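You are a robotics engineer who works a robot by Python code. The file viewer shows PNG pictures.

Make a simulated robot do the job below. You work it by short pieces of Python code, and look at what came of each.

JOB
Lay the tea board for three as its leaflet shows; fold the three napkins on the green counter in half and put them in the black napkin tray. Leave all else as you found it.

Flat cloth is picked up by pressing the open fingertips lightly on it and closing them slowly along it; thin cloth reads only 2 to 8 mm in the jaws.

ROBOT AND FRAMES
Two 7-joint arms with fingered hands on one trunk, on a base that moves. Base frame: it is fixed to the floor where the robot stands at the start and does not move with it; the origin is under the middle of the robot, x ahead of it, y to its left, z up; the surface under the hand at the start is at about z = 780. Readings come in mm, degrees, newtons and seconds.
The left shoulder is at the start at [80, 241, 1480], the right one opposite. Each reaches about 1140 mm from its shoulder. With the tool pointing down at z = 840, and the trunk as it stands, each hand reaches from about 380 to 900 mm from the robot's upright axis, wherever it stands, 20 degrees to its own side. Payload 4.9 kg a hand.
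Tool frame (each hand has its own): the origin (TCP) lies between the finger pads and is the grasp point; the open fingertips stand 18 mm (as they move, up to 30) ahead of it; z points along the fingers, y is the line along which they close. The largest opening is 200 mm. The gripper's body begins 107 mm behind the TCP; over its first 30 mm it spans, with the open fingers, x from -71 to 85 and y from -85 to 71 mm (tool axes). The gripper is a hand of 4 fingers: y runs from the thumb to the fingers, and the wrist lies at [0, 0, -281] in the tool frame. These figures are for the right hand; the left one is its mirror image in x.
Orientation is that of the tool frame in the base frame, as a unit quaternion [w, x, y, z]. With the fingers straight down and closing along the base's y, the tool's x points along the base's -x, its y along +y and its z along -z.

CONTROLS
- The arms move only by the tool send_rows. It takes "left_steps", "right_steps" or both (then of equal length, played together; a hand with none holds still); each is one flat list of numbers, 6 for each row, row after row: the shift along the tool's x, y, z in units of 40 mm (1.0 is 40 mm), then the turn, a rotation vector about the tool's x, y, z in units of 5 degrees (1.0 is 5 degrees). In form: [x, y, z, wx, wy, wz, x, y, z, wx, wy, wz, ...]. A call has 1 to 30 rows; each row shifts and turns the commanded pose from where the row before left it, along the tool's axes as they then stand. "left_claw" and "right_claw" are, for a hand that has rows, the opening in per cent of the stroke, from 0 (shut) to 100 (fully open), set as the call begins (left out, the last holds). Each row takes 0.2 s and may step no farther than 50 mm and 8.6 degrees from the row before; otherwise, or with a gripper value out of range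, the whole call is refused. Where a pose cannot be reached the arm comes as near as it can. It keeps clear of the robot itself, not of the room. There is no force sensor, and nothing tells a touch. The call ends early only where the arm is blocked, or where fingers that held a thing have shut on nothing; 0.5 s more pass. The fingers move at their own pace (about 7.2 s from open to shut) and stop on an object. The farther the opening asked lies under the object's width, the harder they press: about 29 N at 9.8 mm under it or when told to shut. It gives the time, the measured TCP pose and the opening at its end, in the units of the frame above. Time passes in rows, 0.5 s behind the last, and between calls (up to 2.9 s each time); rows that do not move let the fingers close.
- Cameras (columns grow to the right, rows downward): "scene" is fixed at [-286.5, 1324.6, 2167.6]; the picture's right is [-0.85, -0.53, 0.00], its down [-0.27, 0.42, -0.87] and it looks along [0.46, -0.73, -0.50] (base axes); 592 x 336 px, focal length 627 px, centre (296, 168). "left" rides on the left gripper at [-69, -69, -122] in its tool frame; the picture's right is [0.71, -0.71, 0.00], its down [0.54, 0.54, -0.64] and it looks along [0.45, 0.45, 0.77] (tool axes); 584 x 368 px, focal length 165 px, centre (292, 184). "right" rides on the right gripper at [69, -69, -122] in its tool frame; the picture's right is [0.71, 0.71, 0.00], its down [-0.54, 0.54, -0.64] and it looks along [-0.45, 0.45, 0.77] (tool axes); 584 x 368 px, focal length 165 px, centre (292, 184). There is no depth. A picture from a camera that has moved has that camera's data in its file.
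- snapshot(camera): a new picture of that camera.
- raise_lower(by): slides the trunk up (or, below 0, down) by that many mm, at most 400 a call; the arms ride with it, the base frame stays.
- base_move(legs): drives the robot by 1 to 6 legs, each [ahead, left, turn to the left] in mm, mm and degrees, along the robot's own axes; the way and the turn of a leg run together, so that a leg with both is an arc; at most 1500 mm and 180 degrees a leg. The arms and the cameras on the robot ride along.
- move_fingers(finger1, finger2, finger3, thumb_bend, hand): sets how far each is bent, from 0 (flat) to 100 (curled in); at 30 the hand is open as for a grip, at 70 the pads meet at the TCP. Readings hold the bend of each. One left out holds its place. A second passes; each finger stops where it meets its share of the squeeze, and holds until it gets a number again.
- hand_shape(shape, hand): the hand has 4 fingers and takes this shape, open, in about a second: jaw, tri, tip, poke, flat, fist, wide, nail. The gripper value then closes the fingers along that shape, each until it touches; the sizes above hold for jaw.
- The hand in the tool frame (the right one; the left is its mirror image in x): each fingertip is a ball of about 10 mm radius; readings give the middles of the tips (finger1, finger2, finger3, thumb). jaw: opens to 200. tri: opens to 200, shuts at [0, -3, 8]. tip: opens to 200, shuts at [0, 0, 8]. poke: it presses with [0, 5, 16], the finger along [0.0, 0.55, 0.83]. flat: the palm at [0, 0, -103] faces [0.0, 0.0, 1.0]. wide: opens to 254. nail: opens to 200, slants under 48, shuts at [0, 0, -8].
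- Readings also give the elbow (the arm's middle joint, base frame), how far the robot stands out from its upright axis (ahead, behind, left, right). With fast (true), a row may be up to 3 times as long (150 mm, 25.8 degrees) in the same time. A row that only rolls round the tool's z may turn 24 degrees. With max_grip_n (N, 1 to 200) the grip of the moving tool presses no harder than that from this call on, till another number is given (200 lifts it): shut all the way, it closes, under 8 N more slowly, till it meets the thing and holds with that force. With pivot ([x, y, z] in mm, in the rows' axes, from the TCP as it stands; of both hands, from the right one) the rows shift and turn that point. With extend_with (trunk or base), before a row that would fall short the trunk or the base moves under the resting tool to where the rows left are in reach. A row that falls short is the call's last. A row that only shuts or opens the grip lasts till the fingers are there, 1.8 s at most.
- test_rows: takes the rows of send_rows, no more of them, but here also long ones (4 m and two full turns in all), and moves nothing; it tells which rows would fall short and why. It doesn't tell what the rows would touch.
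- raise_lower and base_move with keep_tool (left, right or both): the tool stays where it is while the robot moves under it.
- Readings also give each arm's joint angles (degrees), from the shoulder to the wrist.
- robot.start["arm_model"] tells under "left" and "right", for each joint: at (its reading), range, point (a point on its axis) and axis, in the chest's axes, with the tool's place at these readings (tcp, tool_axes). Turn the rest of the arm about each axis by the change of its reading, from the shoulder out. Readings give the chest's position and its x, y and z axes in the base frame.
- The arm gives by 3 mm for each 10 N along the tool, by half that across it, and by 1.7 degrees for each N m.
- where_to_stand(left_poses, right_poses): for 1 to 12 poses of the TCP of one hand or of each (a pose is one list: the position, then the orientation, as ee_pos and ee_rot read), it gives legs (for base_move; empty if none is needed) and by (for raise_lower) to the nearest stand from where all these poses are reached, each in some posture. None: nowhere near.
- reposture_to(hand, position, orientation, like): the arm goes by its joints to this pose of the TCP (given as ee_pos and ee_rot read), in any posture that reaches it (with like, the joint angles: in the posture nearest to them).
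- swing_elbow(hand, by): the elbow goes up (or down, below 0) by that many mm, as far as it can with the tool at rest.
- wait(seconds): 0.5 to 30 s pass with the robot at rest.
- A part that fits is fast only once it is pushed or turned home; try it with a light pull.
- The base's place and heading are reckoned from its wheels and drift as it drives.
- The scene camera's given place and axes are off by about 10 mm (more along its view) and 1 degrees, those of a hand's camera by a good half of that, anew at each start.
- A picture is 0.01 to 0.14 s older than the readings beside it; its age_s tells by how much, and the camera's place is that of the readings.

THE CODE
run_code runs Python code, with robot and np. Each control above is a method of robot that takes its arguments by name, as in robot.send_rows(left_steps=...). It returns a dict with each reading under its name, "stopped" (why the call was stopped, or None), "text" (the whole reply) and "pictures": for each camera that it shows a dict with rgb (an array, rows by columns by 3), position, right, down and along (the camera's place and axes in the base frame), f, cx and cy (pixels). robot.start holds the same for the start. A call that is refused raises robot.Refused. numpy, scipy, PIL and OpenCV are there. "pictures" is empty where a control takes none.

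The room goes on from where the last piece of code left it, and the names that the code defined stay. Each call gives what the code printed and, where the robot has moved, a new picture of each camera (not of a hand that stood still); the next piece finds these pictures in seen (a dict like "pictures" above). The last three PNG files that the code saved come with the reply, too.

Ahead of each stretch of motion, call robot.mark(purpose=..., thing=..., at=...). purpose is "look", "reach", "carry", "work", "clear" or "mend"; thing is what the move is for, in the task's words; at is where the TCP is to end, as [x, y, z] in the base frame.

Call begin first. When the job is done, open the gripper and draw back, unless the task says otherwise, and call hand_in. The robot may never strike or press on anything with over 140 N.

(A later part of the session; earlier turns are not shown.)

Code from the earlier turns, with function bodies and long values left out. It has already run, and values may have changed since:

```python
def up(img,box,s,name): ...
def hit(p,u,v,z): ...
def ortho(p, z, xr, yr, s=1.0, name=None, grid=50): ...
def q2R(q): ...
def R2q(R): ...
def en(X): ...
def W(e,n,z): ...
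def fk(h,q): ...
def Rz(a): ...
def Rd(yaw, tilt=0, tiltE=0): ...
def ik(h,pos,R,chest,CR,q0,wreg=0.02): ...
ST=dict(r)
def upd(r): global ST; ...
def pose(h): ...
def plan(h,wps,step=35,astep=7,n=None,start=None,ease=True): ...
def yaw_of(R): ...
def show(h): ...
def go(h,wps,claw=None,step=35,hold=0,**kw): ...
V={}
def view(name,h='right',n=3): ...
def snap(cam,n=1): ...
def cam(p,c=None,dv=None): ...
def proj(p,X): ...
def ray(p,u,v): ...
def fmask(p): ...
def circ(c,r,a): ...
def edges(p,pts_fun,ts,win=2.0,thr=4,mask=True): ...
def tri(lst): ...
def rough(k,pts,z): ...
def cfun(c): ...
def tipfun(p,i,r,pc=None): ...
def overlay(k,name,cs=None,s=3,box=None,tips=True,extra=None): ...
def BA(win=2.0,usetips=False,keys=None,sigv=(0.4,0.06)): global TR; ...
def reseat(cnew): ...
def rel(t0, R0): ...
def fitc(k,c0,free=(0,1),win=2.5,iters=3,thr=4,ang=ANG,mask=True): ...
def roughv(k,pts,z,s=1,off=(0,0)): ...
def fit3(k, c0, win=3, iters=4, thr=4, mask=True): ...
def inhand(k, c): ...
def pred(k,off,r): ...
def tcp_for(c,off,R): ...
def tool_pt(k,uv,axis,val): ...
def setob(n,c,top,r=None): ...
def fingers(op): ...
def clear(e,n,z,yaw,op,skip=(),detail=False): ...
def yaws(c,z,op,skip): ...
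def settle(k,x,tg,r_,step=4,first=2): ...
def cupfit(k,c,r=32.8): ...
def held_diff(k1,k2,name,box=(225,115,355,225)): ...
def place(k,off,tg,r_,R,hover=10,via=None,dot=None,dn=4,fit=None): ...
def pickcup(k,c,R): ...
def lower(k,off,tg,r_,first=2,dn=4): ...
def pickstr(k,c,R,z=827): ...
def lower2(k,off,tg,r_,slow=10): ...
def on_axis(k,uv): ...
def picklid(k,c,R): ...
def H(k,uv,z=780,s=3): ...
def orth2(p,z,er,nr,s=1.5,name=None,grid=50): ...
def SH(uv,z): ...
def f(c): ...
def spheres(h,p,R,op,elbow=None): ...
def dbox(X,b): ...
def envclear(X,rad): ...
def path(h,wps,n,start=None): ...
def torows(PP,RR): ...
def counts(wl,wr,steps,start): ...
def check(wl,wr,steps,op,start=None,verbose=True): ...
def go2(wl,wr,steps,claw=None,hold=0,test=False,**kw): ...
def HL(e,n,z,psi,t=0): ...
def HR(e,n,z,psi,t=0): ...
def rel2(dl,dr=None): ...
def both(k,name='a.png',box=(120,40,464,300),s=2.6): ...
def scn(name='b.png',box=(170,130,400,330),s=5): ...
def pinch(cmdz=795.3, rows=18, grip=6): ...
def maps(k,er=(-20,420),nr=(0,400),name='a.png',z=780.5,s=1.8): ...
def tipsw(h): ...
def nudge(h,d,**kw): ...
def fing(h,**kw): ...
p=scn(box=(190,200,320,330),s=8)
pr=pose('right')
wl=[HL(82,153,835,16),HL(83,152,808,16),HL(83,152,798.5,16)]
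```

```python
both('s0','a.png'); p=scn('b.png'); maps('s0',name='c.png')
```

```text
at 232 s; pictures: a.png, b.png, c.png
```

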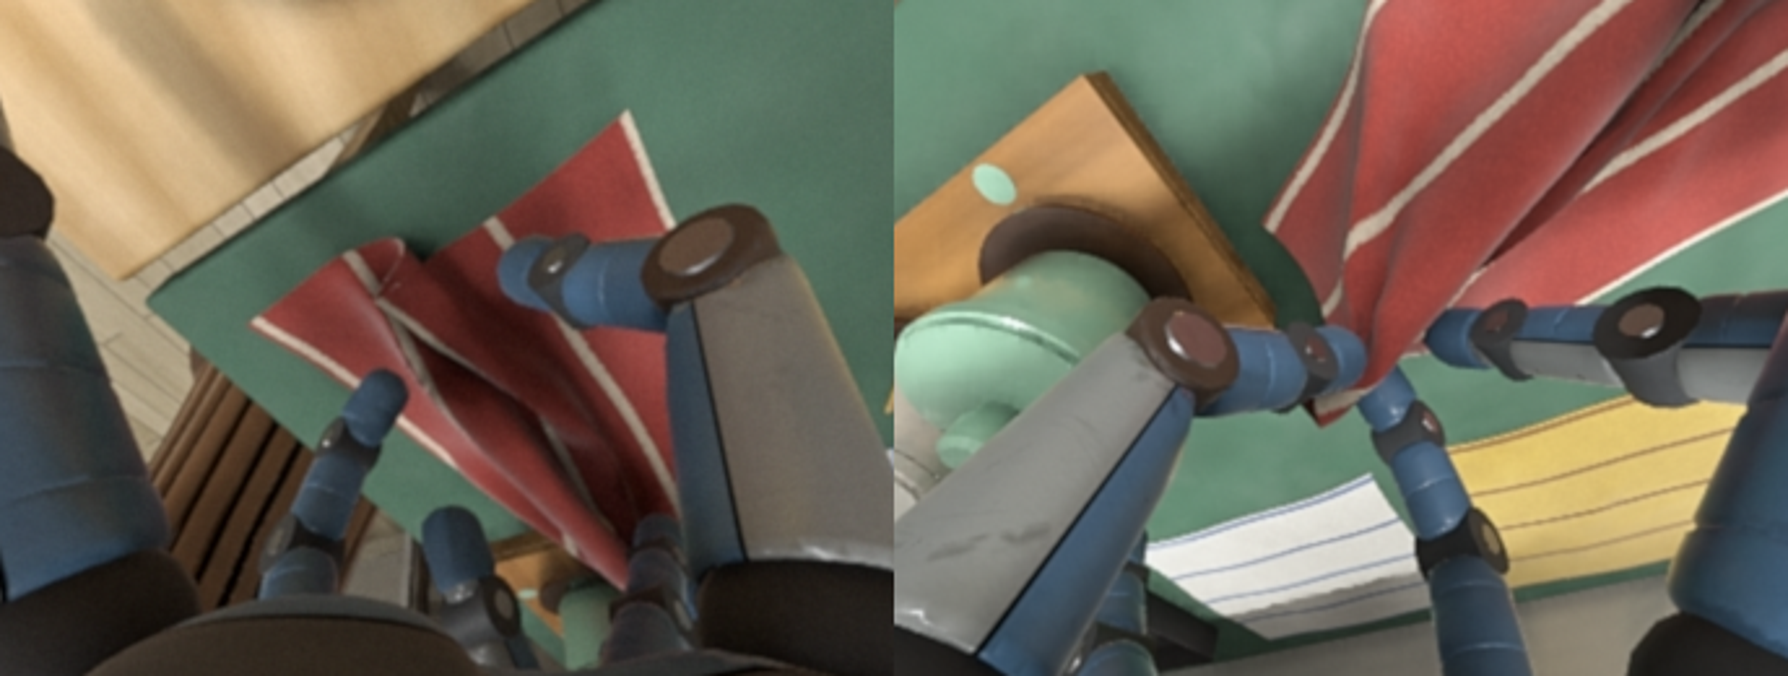

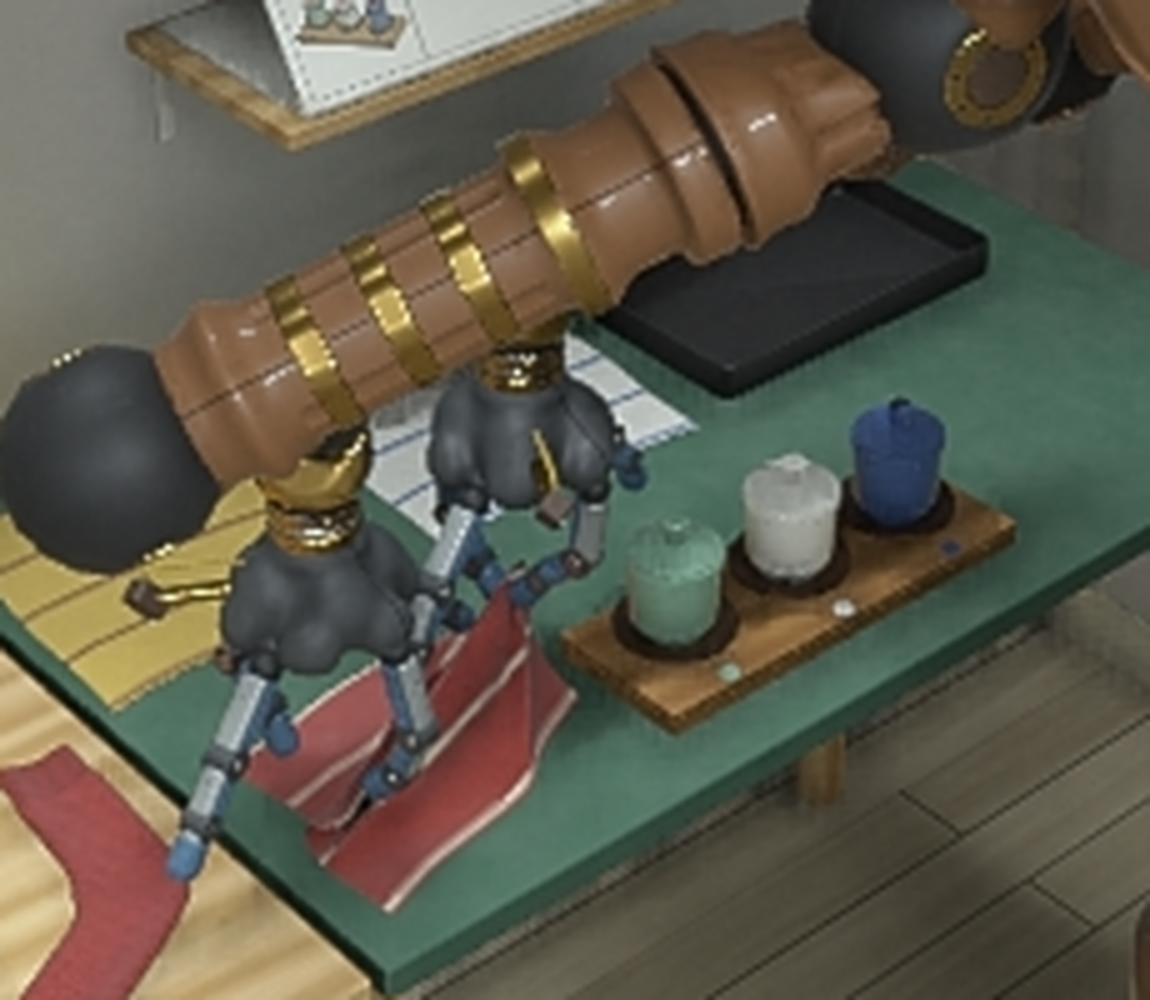

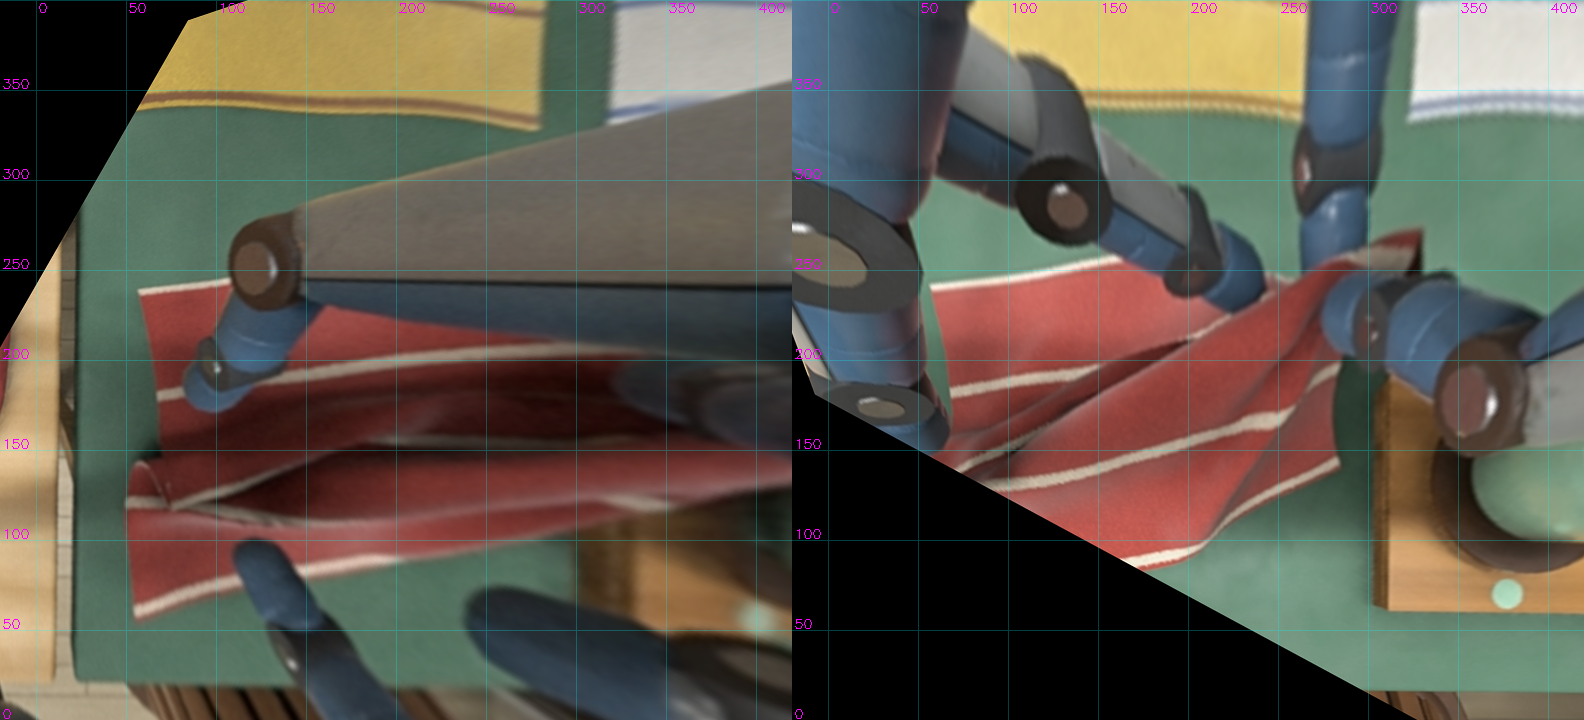

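```python
pr,Rr=pose('right'); pl,Rl=pose('left')
for le,psiL,re,rn,rz,psiR in [(82,16,261.6,169,866.8,16),(82,16,261.6,169,830,16),(80,20,264,167,830,20),(80,22,266,165,825,20),(78,22,270,165,820,22),(78,22,270,165,830,22),(78,25,270,160,830,25)]:
    print(le,psiL,re,rn,rz,psiR,end=' ')
    check([HL(le,152,798.5,psiL)],[HR(re,rn,rz,psiR)],[10],56)
print(tipsw('left'),tipsw('right'))
```

```text
82 16 261.6 169 866.8 16 rows [4] {'hands': (-10.0, 4), ('left', 'sock'): (9.0, 4)} {'left': [69.0, 69.0, -130.0, 107.0, 54.0, -63.0, -109.0], 'right': [8.0, 47.0, -90.0, 89.0, 47.0, -89.0, 66.0]}
82 16 261.6 169 830 16 rows [4] {'hands': (-1.2, 4), ('left', 'sock'): (9.0, 4), ('right', 'stack'): (22.6, 4)} {'left': [69.0, 69.0, -130.0, 107.0, 54.0, -63.0, -109.0], 'right': [7.0, 46.0, -91.0, 85.0, 46.0, -86.0, 65.0]}
80 20 264 167 830 20 rows [4] {'hands': (0.3, 0), ('left', 'sock'): (9.0, 4), ('right', 'board'): (24.9, 4)} {'left': [70.0, 68.0, -129.0, 107.0, 53.0, -63.0, -106.0], 'right': [7.0, 46.0, -92.0, 86.0, 46.0, -85.0, 61.0]}
80 22 266 165 825 20 rows [5] {'hands': (0.3, 0), ('left', 'sock'): (9.0, 5), ('right', 'board'): (20.1, 5), ('right', 'stack'): (23.7, 5)} {'left': [70.0, 68.0, -129.0, 107.0, 53.0, -64.0, -105.0], 'right': [8.0, 46.0, -92.0, 86.0, 46.0, -85.0, 61.0]}
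78 22 270 165 820 22 rows [5] {'hands': (0.3, 0), ('left', 'sock'): (9.0, 5), ('right', 'board'): (12.9, 5), ('right', 'stack'): (20.1, 5)} {'left': [71.0, 68.0, -129.0, 107.0, 53.0, -64.0, -105.0], 'right': [8.0, 46.0, -93.0, 86.0, 46.0, -84.0, 59.0]}
78 22 270 165 830 22 rows [4] {'hands': (0.3, 0), ('left', 'sock'): (9.0, 4), ('right', 'stack'): (20.6, 4), ('right', 'board'): (20.0, 4)} {'left': [71.0, 68.0, -129.0, 107.0, 53.0, -64.0, -105.0], 'right': [8.0, 46.0, -93.0, 87.0, 47.0, -85.0, 59.0]}
78 25 270 160 830 25 rows [4] {'hands': (0.3, 0), ('left', 'sock'): (9.0, 4), ('right', 'stack'): (19.0, 4), ('right', 'board'): (18.9, 4)} {'left': [71.0, 67.0, -129.0, 107.0, 53.0, -64.0, -102.0], 'right': [9.0, 47.0, -94.0, 88.0, 47.0, -85.0, 57.0]}
[[-58.1 112.8 848. ]
 [ 92.5 115.9 827.7]
 [222.5 192.4 847.6]
 [ 72.6 189.2 827. ]] [[127.4 129.1 877.1]
 [255.5 186.9 857.8]
 [395.4 208.7 876.9]
 [261.5 169.6 867. ]]
at 232 s; pictures: none, as the robot has not moved
```

```python
wl=[HL(87,153.5,806,20)]; wr=[HR(273,165,836,21)]
check(wl,wr,[10],64)
check([HL(87,153.5,798.5,20)],[HR(273,165,836,21)],[10],64,start={'left':wl[0],'right':wr[0]})
check([HL(87,153.5,798.5,20)],[HR(273,165,836,21)],[10],0,start={'left':wl[0],'right':wr[0]})
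def go2l(wl,wr,steps,lc=None,rc=None,hold=0,**kw):
    start={h:pose(h) for h in('left','right')}; n=counts(wl,wr,steps,start) if wl else []
    rl=(torows(*path('left',wl,n)) if wl else [])+[0.]*6*hold; rr=(torows(*path('right',wr,n)) if wl else [])+[0.]*6*hold
    while rl:
        a=dict(left_steps=rl[:180],right_steps=rr[:180]); rl=rl[180:]; rr=rr[180:]
        if lc is not None: a['left_claw']=lc; lc=None
        if rc is not None: a['right_claw']=rc; rc=None
        r=upd(robot.send_rows(**a,**kw))
        if r['stopped']: print(r['text']); break
    show('left'); show('right'); return r
```

```text
rows [4] {'hands': (0.3, 0), ('left', 'sock'): (16.5, 4), ('right', 'stack'): (19.5, 4), ('right', 'board'): (23.0, 4)} {'left': [70.0, 68.0, -129.0, 108.0, 54.0, -64.0, -105.0], 'right': [9.0, 47.0, -93.0, 88.0, 47.0, -86.0, 61.0]}
rows [1] {('left', 'sock'): (9.0, 1), ('right', 'board'): (23.0, 0), ('right', 'stack'): (19.5, 1), 'hands': (10.8, 0)} {'left': [70.0, 68.0, -129.0, 107.0, 53.0, -64.0, -106.0], 'right': [9.0, 47.0, -93.0, 88.0, 47.0, -86.0, 61.0]}
rows [1] {('left', 'sock'): (9.0, 1), ('right', 'stack'): (20.4, 1), 'hands': (6.8, 1)} {'left': [70.0, 68.0, -129.0, 107.0, 53.0, -64.0, -106.0], 'right': [9.0, 47.0, -93.0, 88.0, 47.0, -86.0, 61.0]}
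at 232 s; pictures: none, as the robot has not moved
```

```python
robot.mark(purpose='mend',thing='red napkin',at=[float(x) for x in W(87,153.5,799)])
go2l(wl,wr,[12],lc=32)
both('s1','a.png'); maps('s1',name='c.png'); print(tipsw('left'),tipsw('right'))
```

```text
left t 233.0 enz [ 87.1 153.6 805.7] yaw 110.0 zaxis [-0.005, 0.007, -1.0] open 64.0 q [70.4, 68.5, -129.1, 108.7, 52.6, -63.8, -105.2] stopped None
right t 233.0 enz [273.3 164.9 835.9] yaw -69.2 zaxis [0.002, -0.001, -1.0] open 125.6 q [8.5, 46.2, -92.2, 87.9, 46.0, -86.9, 60.9] stopped None
[[-49.8 103.2 819. ]
 [100.8 115.3 797.7]
 [224.2 203.2 817.8]
 [ 72.6 192.9 798.4]] [[142.6 114.6 845.6]
 [265.9 182.2 826.8]
 [403.4 215.1 846.6]
 [273.1 165.4 836.1]]
at 233 s; pictures: scene, right, left, a.png, c.png
```

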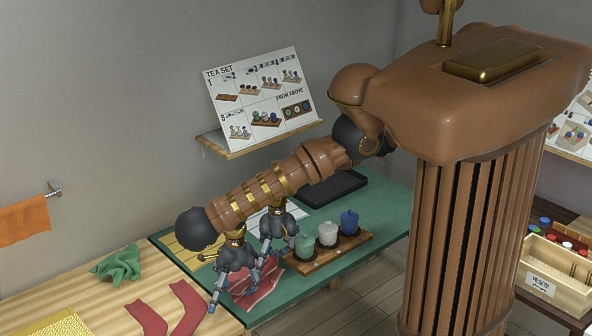

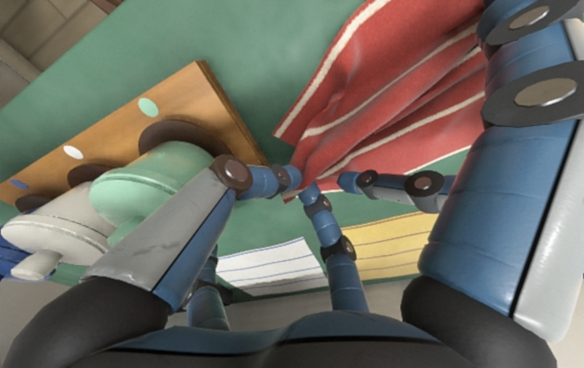

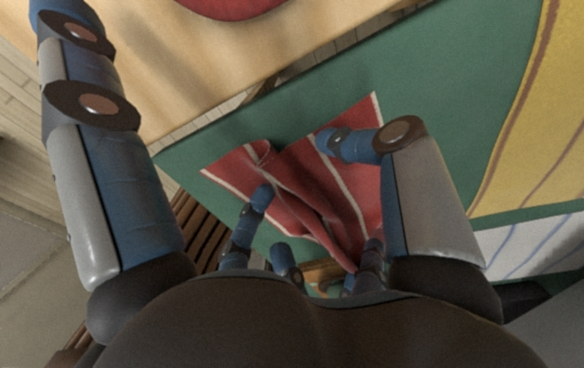

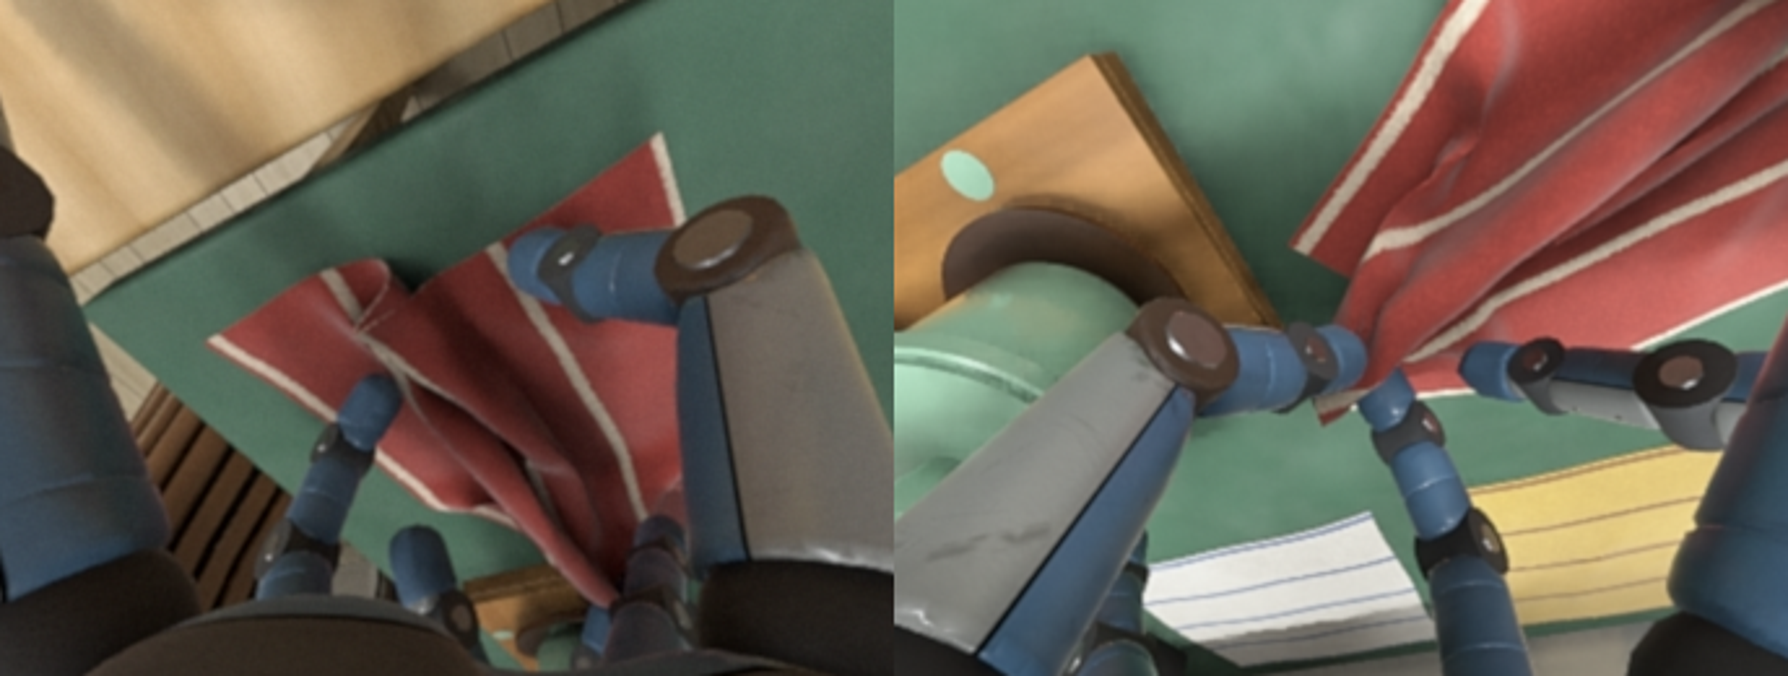

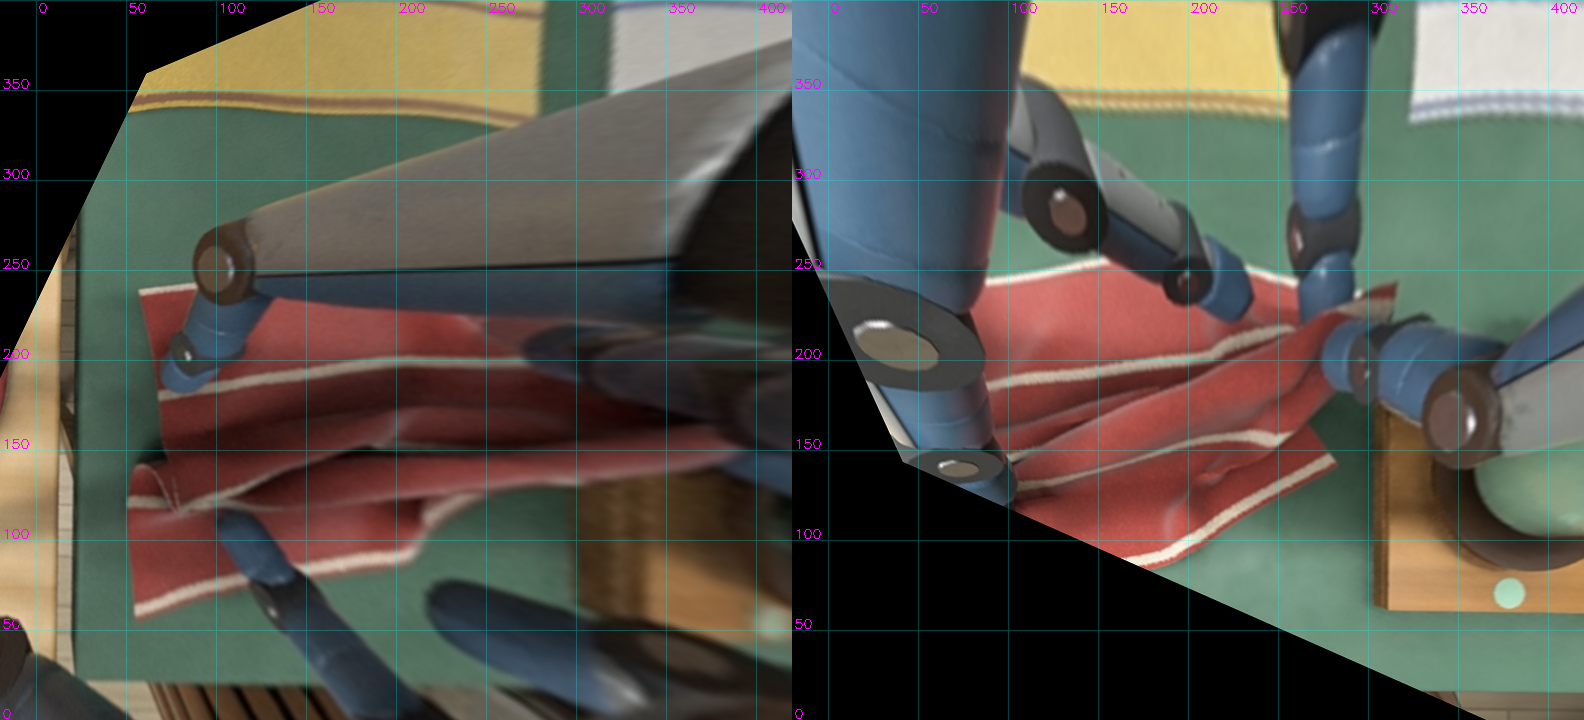

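```python
nudge('left',[0.5,0,-7.0])
print(tipsw('left'))
r=upd(robot.send_rows(left_steps=[0.]*6*8,left_claw=0,max_grip_n=9)); show('left'); print(ST['left_fingertips'],ST['left_bend'])
both('s2','a.png'); maps('s2',name='c.png')
```

```text
left t 234.0 enz [ 87.9 153.5 799.4] yaw 110.0 zaxis [-0.004, 0.006, -1.0] open 64.4 q [70.2, 68.0, -129.4, 107.8, 52.5, -63.4, -105.4] stopped None
[[-49.  103.1 812.5]
 [101.7 115.3 791.4]
 [225.  203.1 811.7]
 [ 73.5 192.8 792. ]]
left t 238.7 enz [ 88.5 152.4 802. ] yaw 110.0 zaxis [-0.001, 0.003, -1.0] open 0.0 q [70.2, 68.2, -129.2, 108.0, 52.9, -63.6, -105.6] stopped None
[[-116.7, -0.3, 5.7], [0.3, 6.4, 9.9], [115.9, 0.0, 6.7], [0.2, -12.1, 6.9]] [26.0, 69.0, 26.0, 68.0]
at 239 s; pictures: scene, left, a.png, c.png
```

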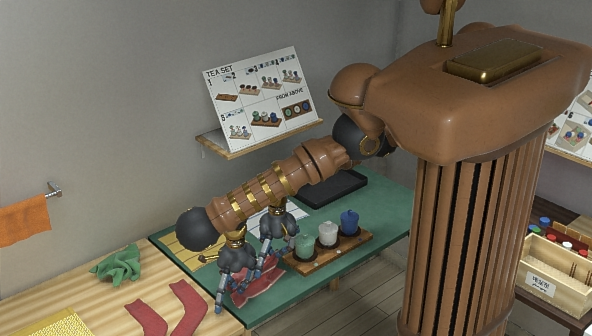

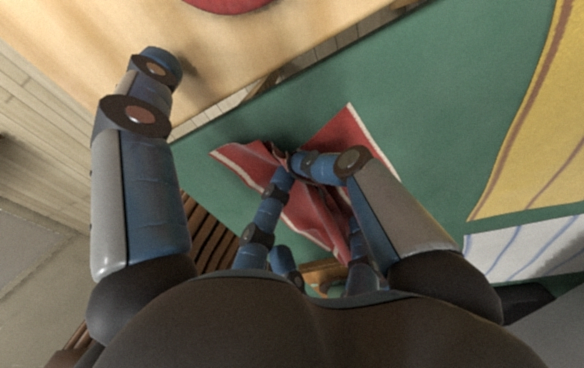

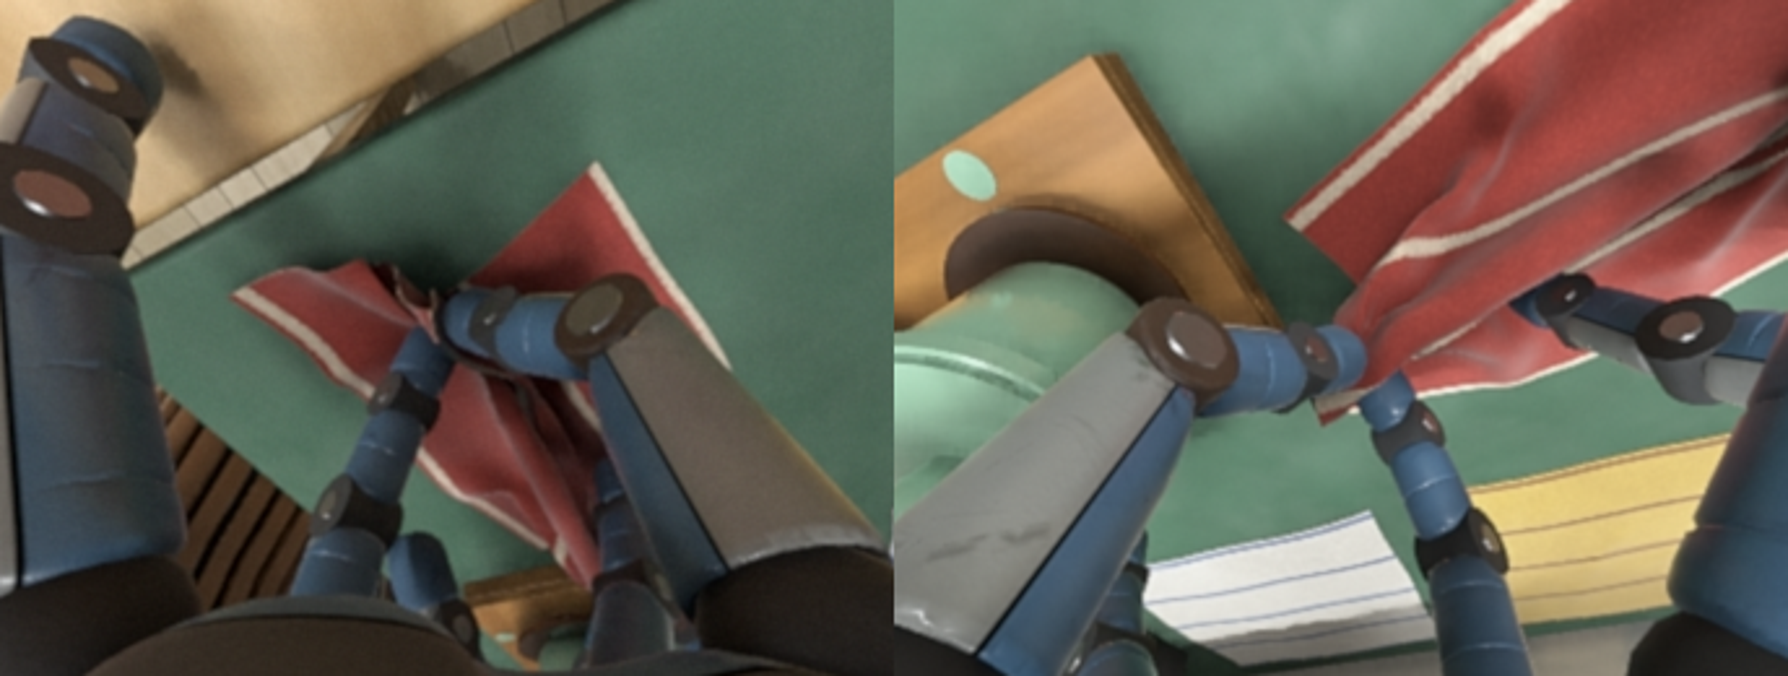

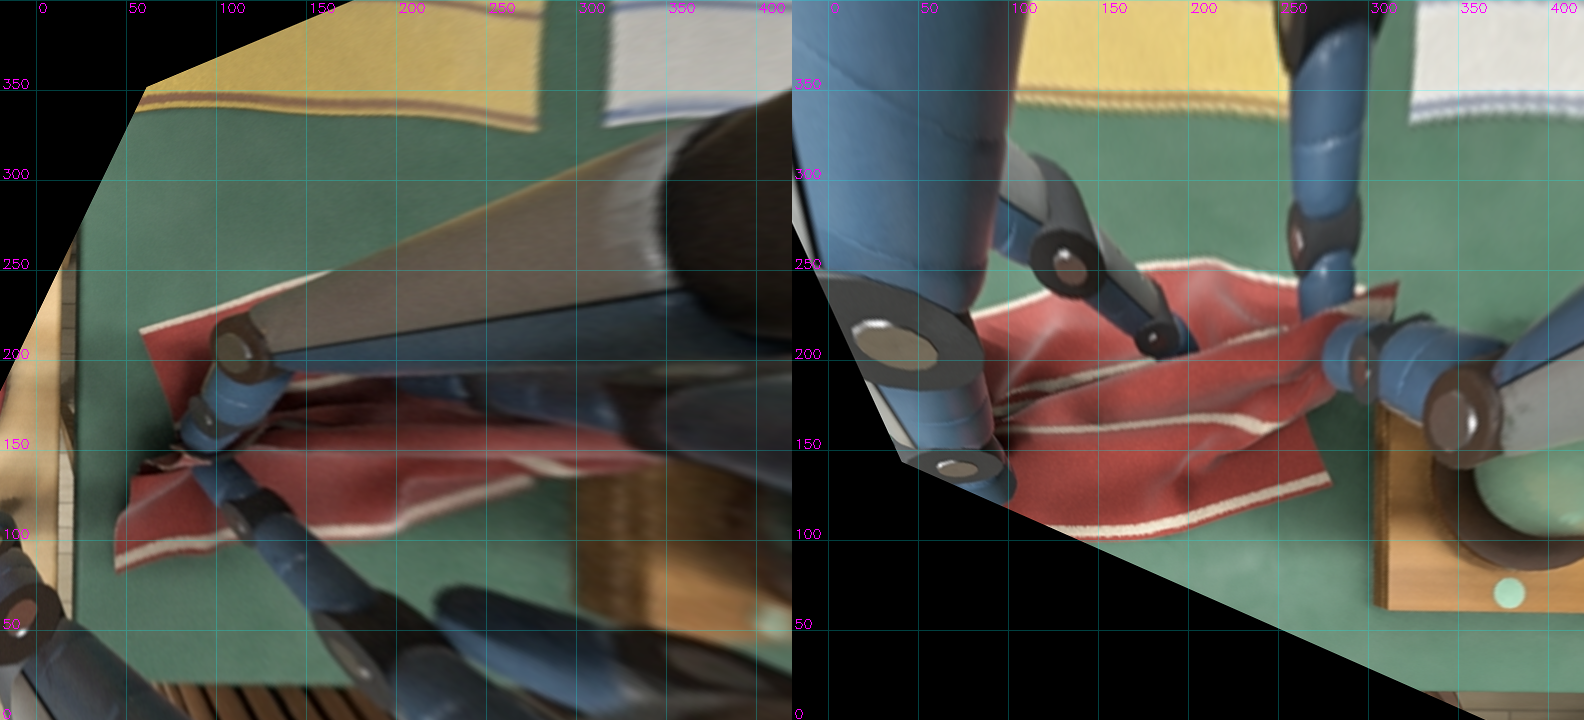

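```python
r=upd(robot.move_fingers(hand='left',finger1=0,finger3=0)); print(ST['left_fingertips'],ST['left_bend'],ST['stopped'])
wl=[HL(80,162,862,18)]; wr=[HR(273,165,870,19)]
check(wl,wr,[15],0)
```

```text
[[-130.3, -0.8, -2.2], [0.3, 6.4, 9.9], [129.2, -0.4, -2.6], [0.2, -12.1, 6.9]] [17.0, 69.0, 17.0, 68.0] None
rows [5] {('left', 'sock'): (12.5, 0), ('right', 'stack'): (20.9, 0), 'hands': (5.8, 0)} {'left': [70.0, 73.0, -125.0, 113.0, 58.0, -67.0, -107.0], 'right': [10.0, 47.0, -91.0, 91.0, 47.0, -90.0, 63.0]}
at 240 s; pictures: scene, left
```

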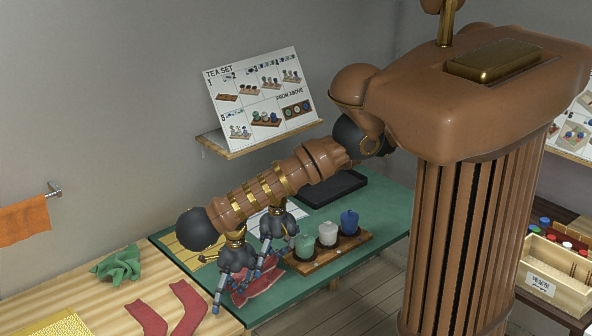

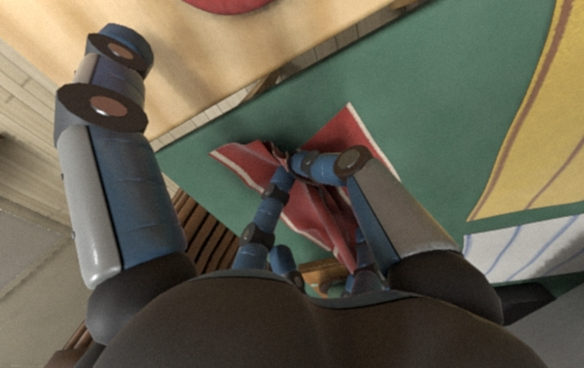

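```python
robot.mark(purpose='work',thing='red napkin',at=[float(x) for x in W(76,200,935)])
wl=[HL(82,170,870,19)]; wr=[HR(271,165,875,19)]
go2l(wl,wr,[18])
print(ST['left_fingertips'],ST['right_fingertips'])
both('s3','a.png'); p=scn('b.png')
```

```text
left t 241.5 enz [ 80.8 170.8 867.3] yaw 109.0 zaxis [-0.002, 0.005, -1.0] open 126.4 q [70.3, 73.7, -124.7, 113.2, 58.4, -66.8, -106.6] stopped None
right t 241.5 enz [271.3 165.3 875.2] yaw -70.6 zaxis [0.002, -0.001, -1.0] open 125.6 q [8.7, 47.9, -90.5, 91.8, 47.8, -90.8, 64.0] stopped None
[[-140.6, 0.0, -9.7], [0.3, 6.4, 9.9], [138.9, 0.1, -9.8], [0.2, -12.1, 6.9]] [[140.0, -0.7, -9.9], [0.8, 18.8, 9.1], [-139.5, 0.6, -10.5], [0.0, 0.5, -0.2]]
at 244 s; pictures: scene, right, left, a.png, b.png
```

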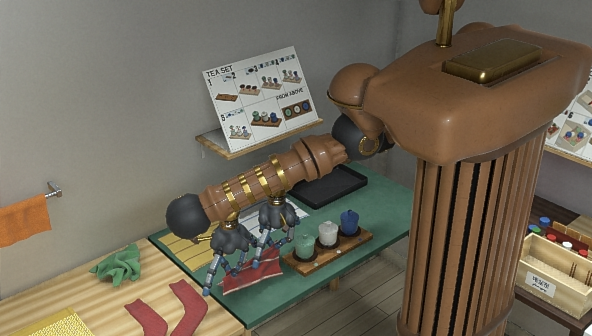

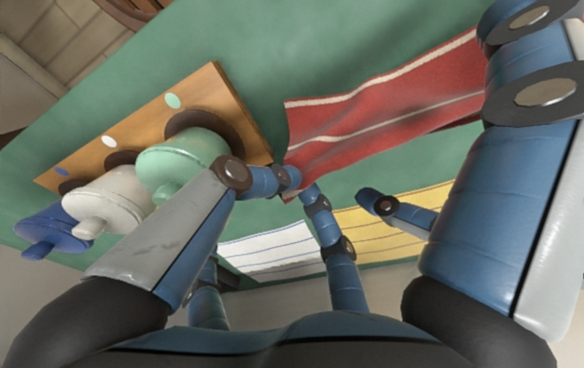

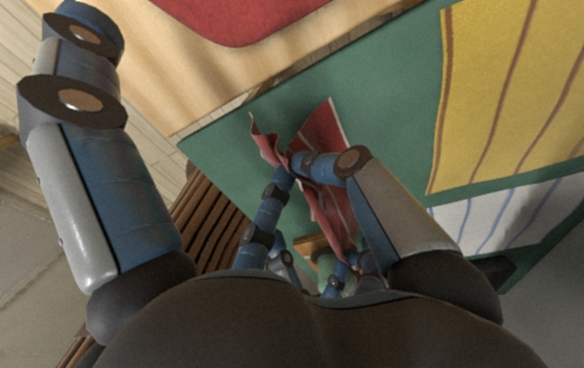

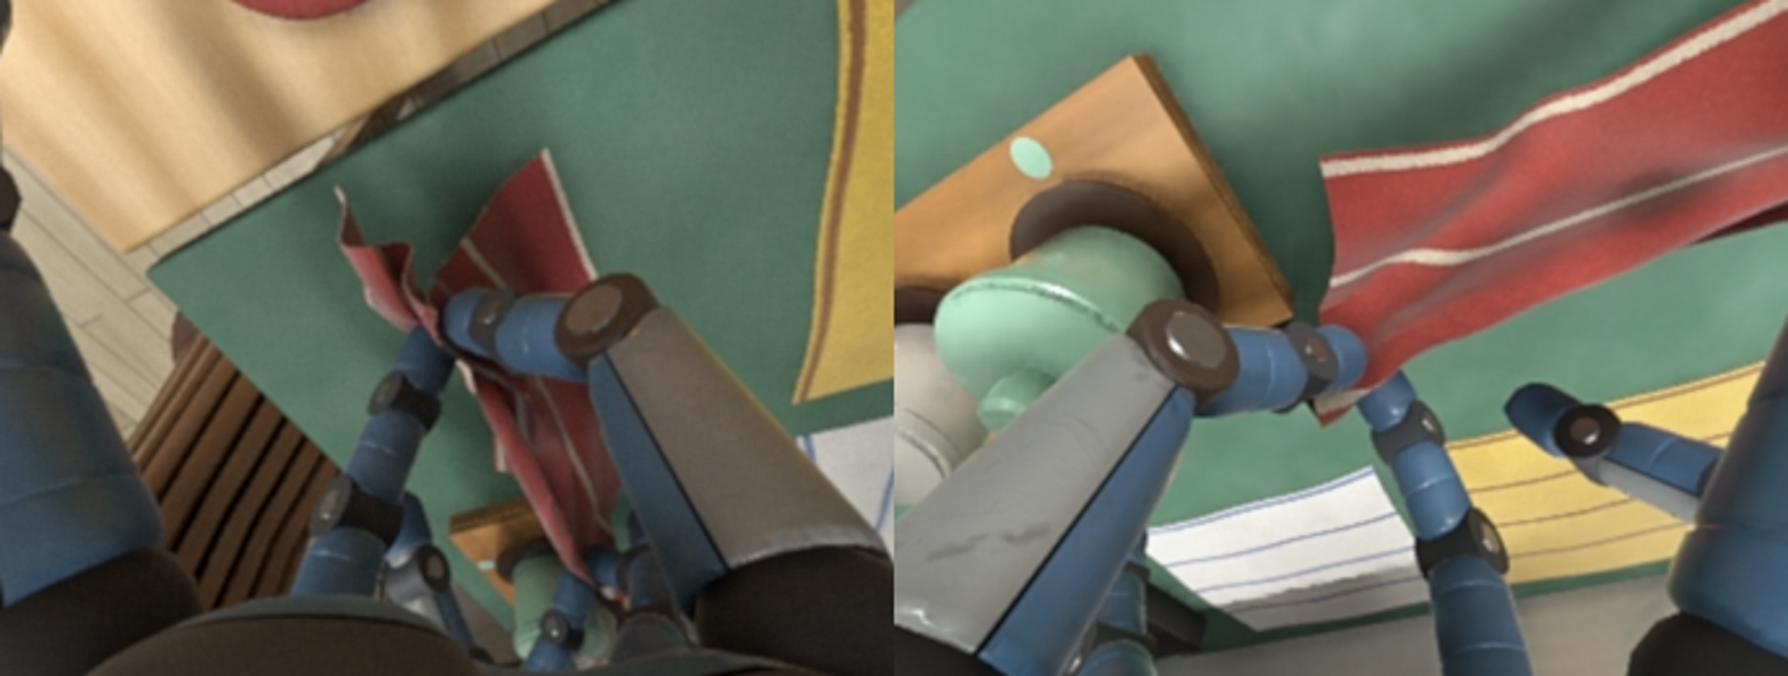

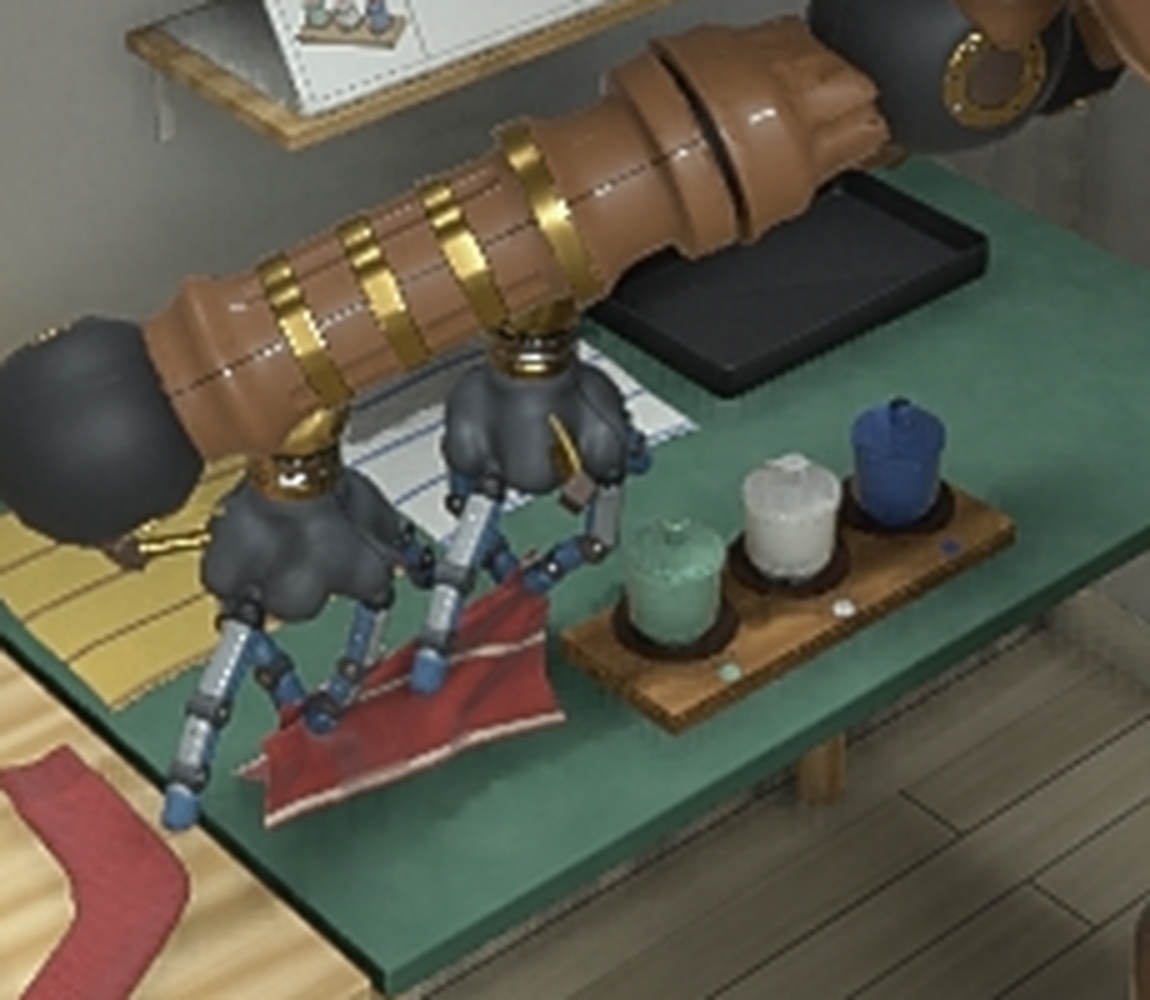

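```python
view('s3L','left',8); view('s3R','right',8)
up(V['s3L']['rgb'],(230,85,400,290),6,'a.png'); p=snap('scene',10); up(p['rgb'],(205,225,300,305),12,'b.png'); up(V['s3R']['rgb'],(250,10,500,230),5,'c.png')
```

```text
at 244 s; pictures: a.png, b.png, c.png
```

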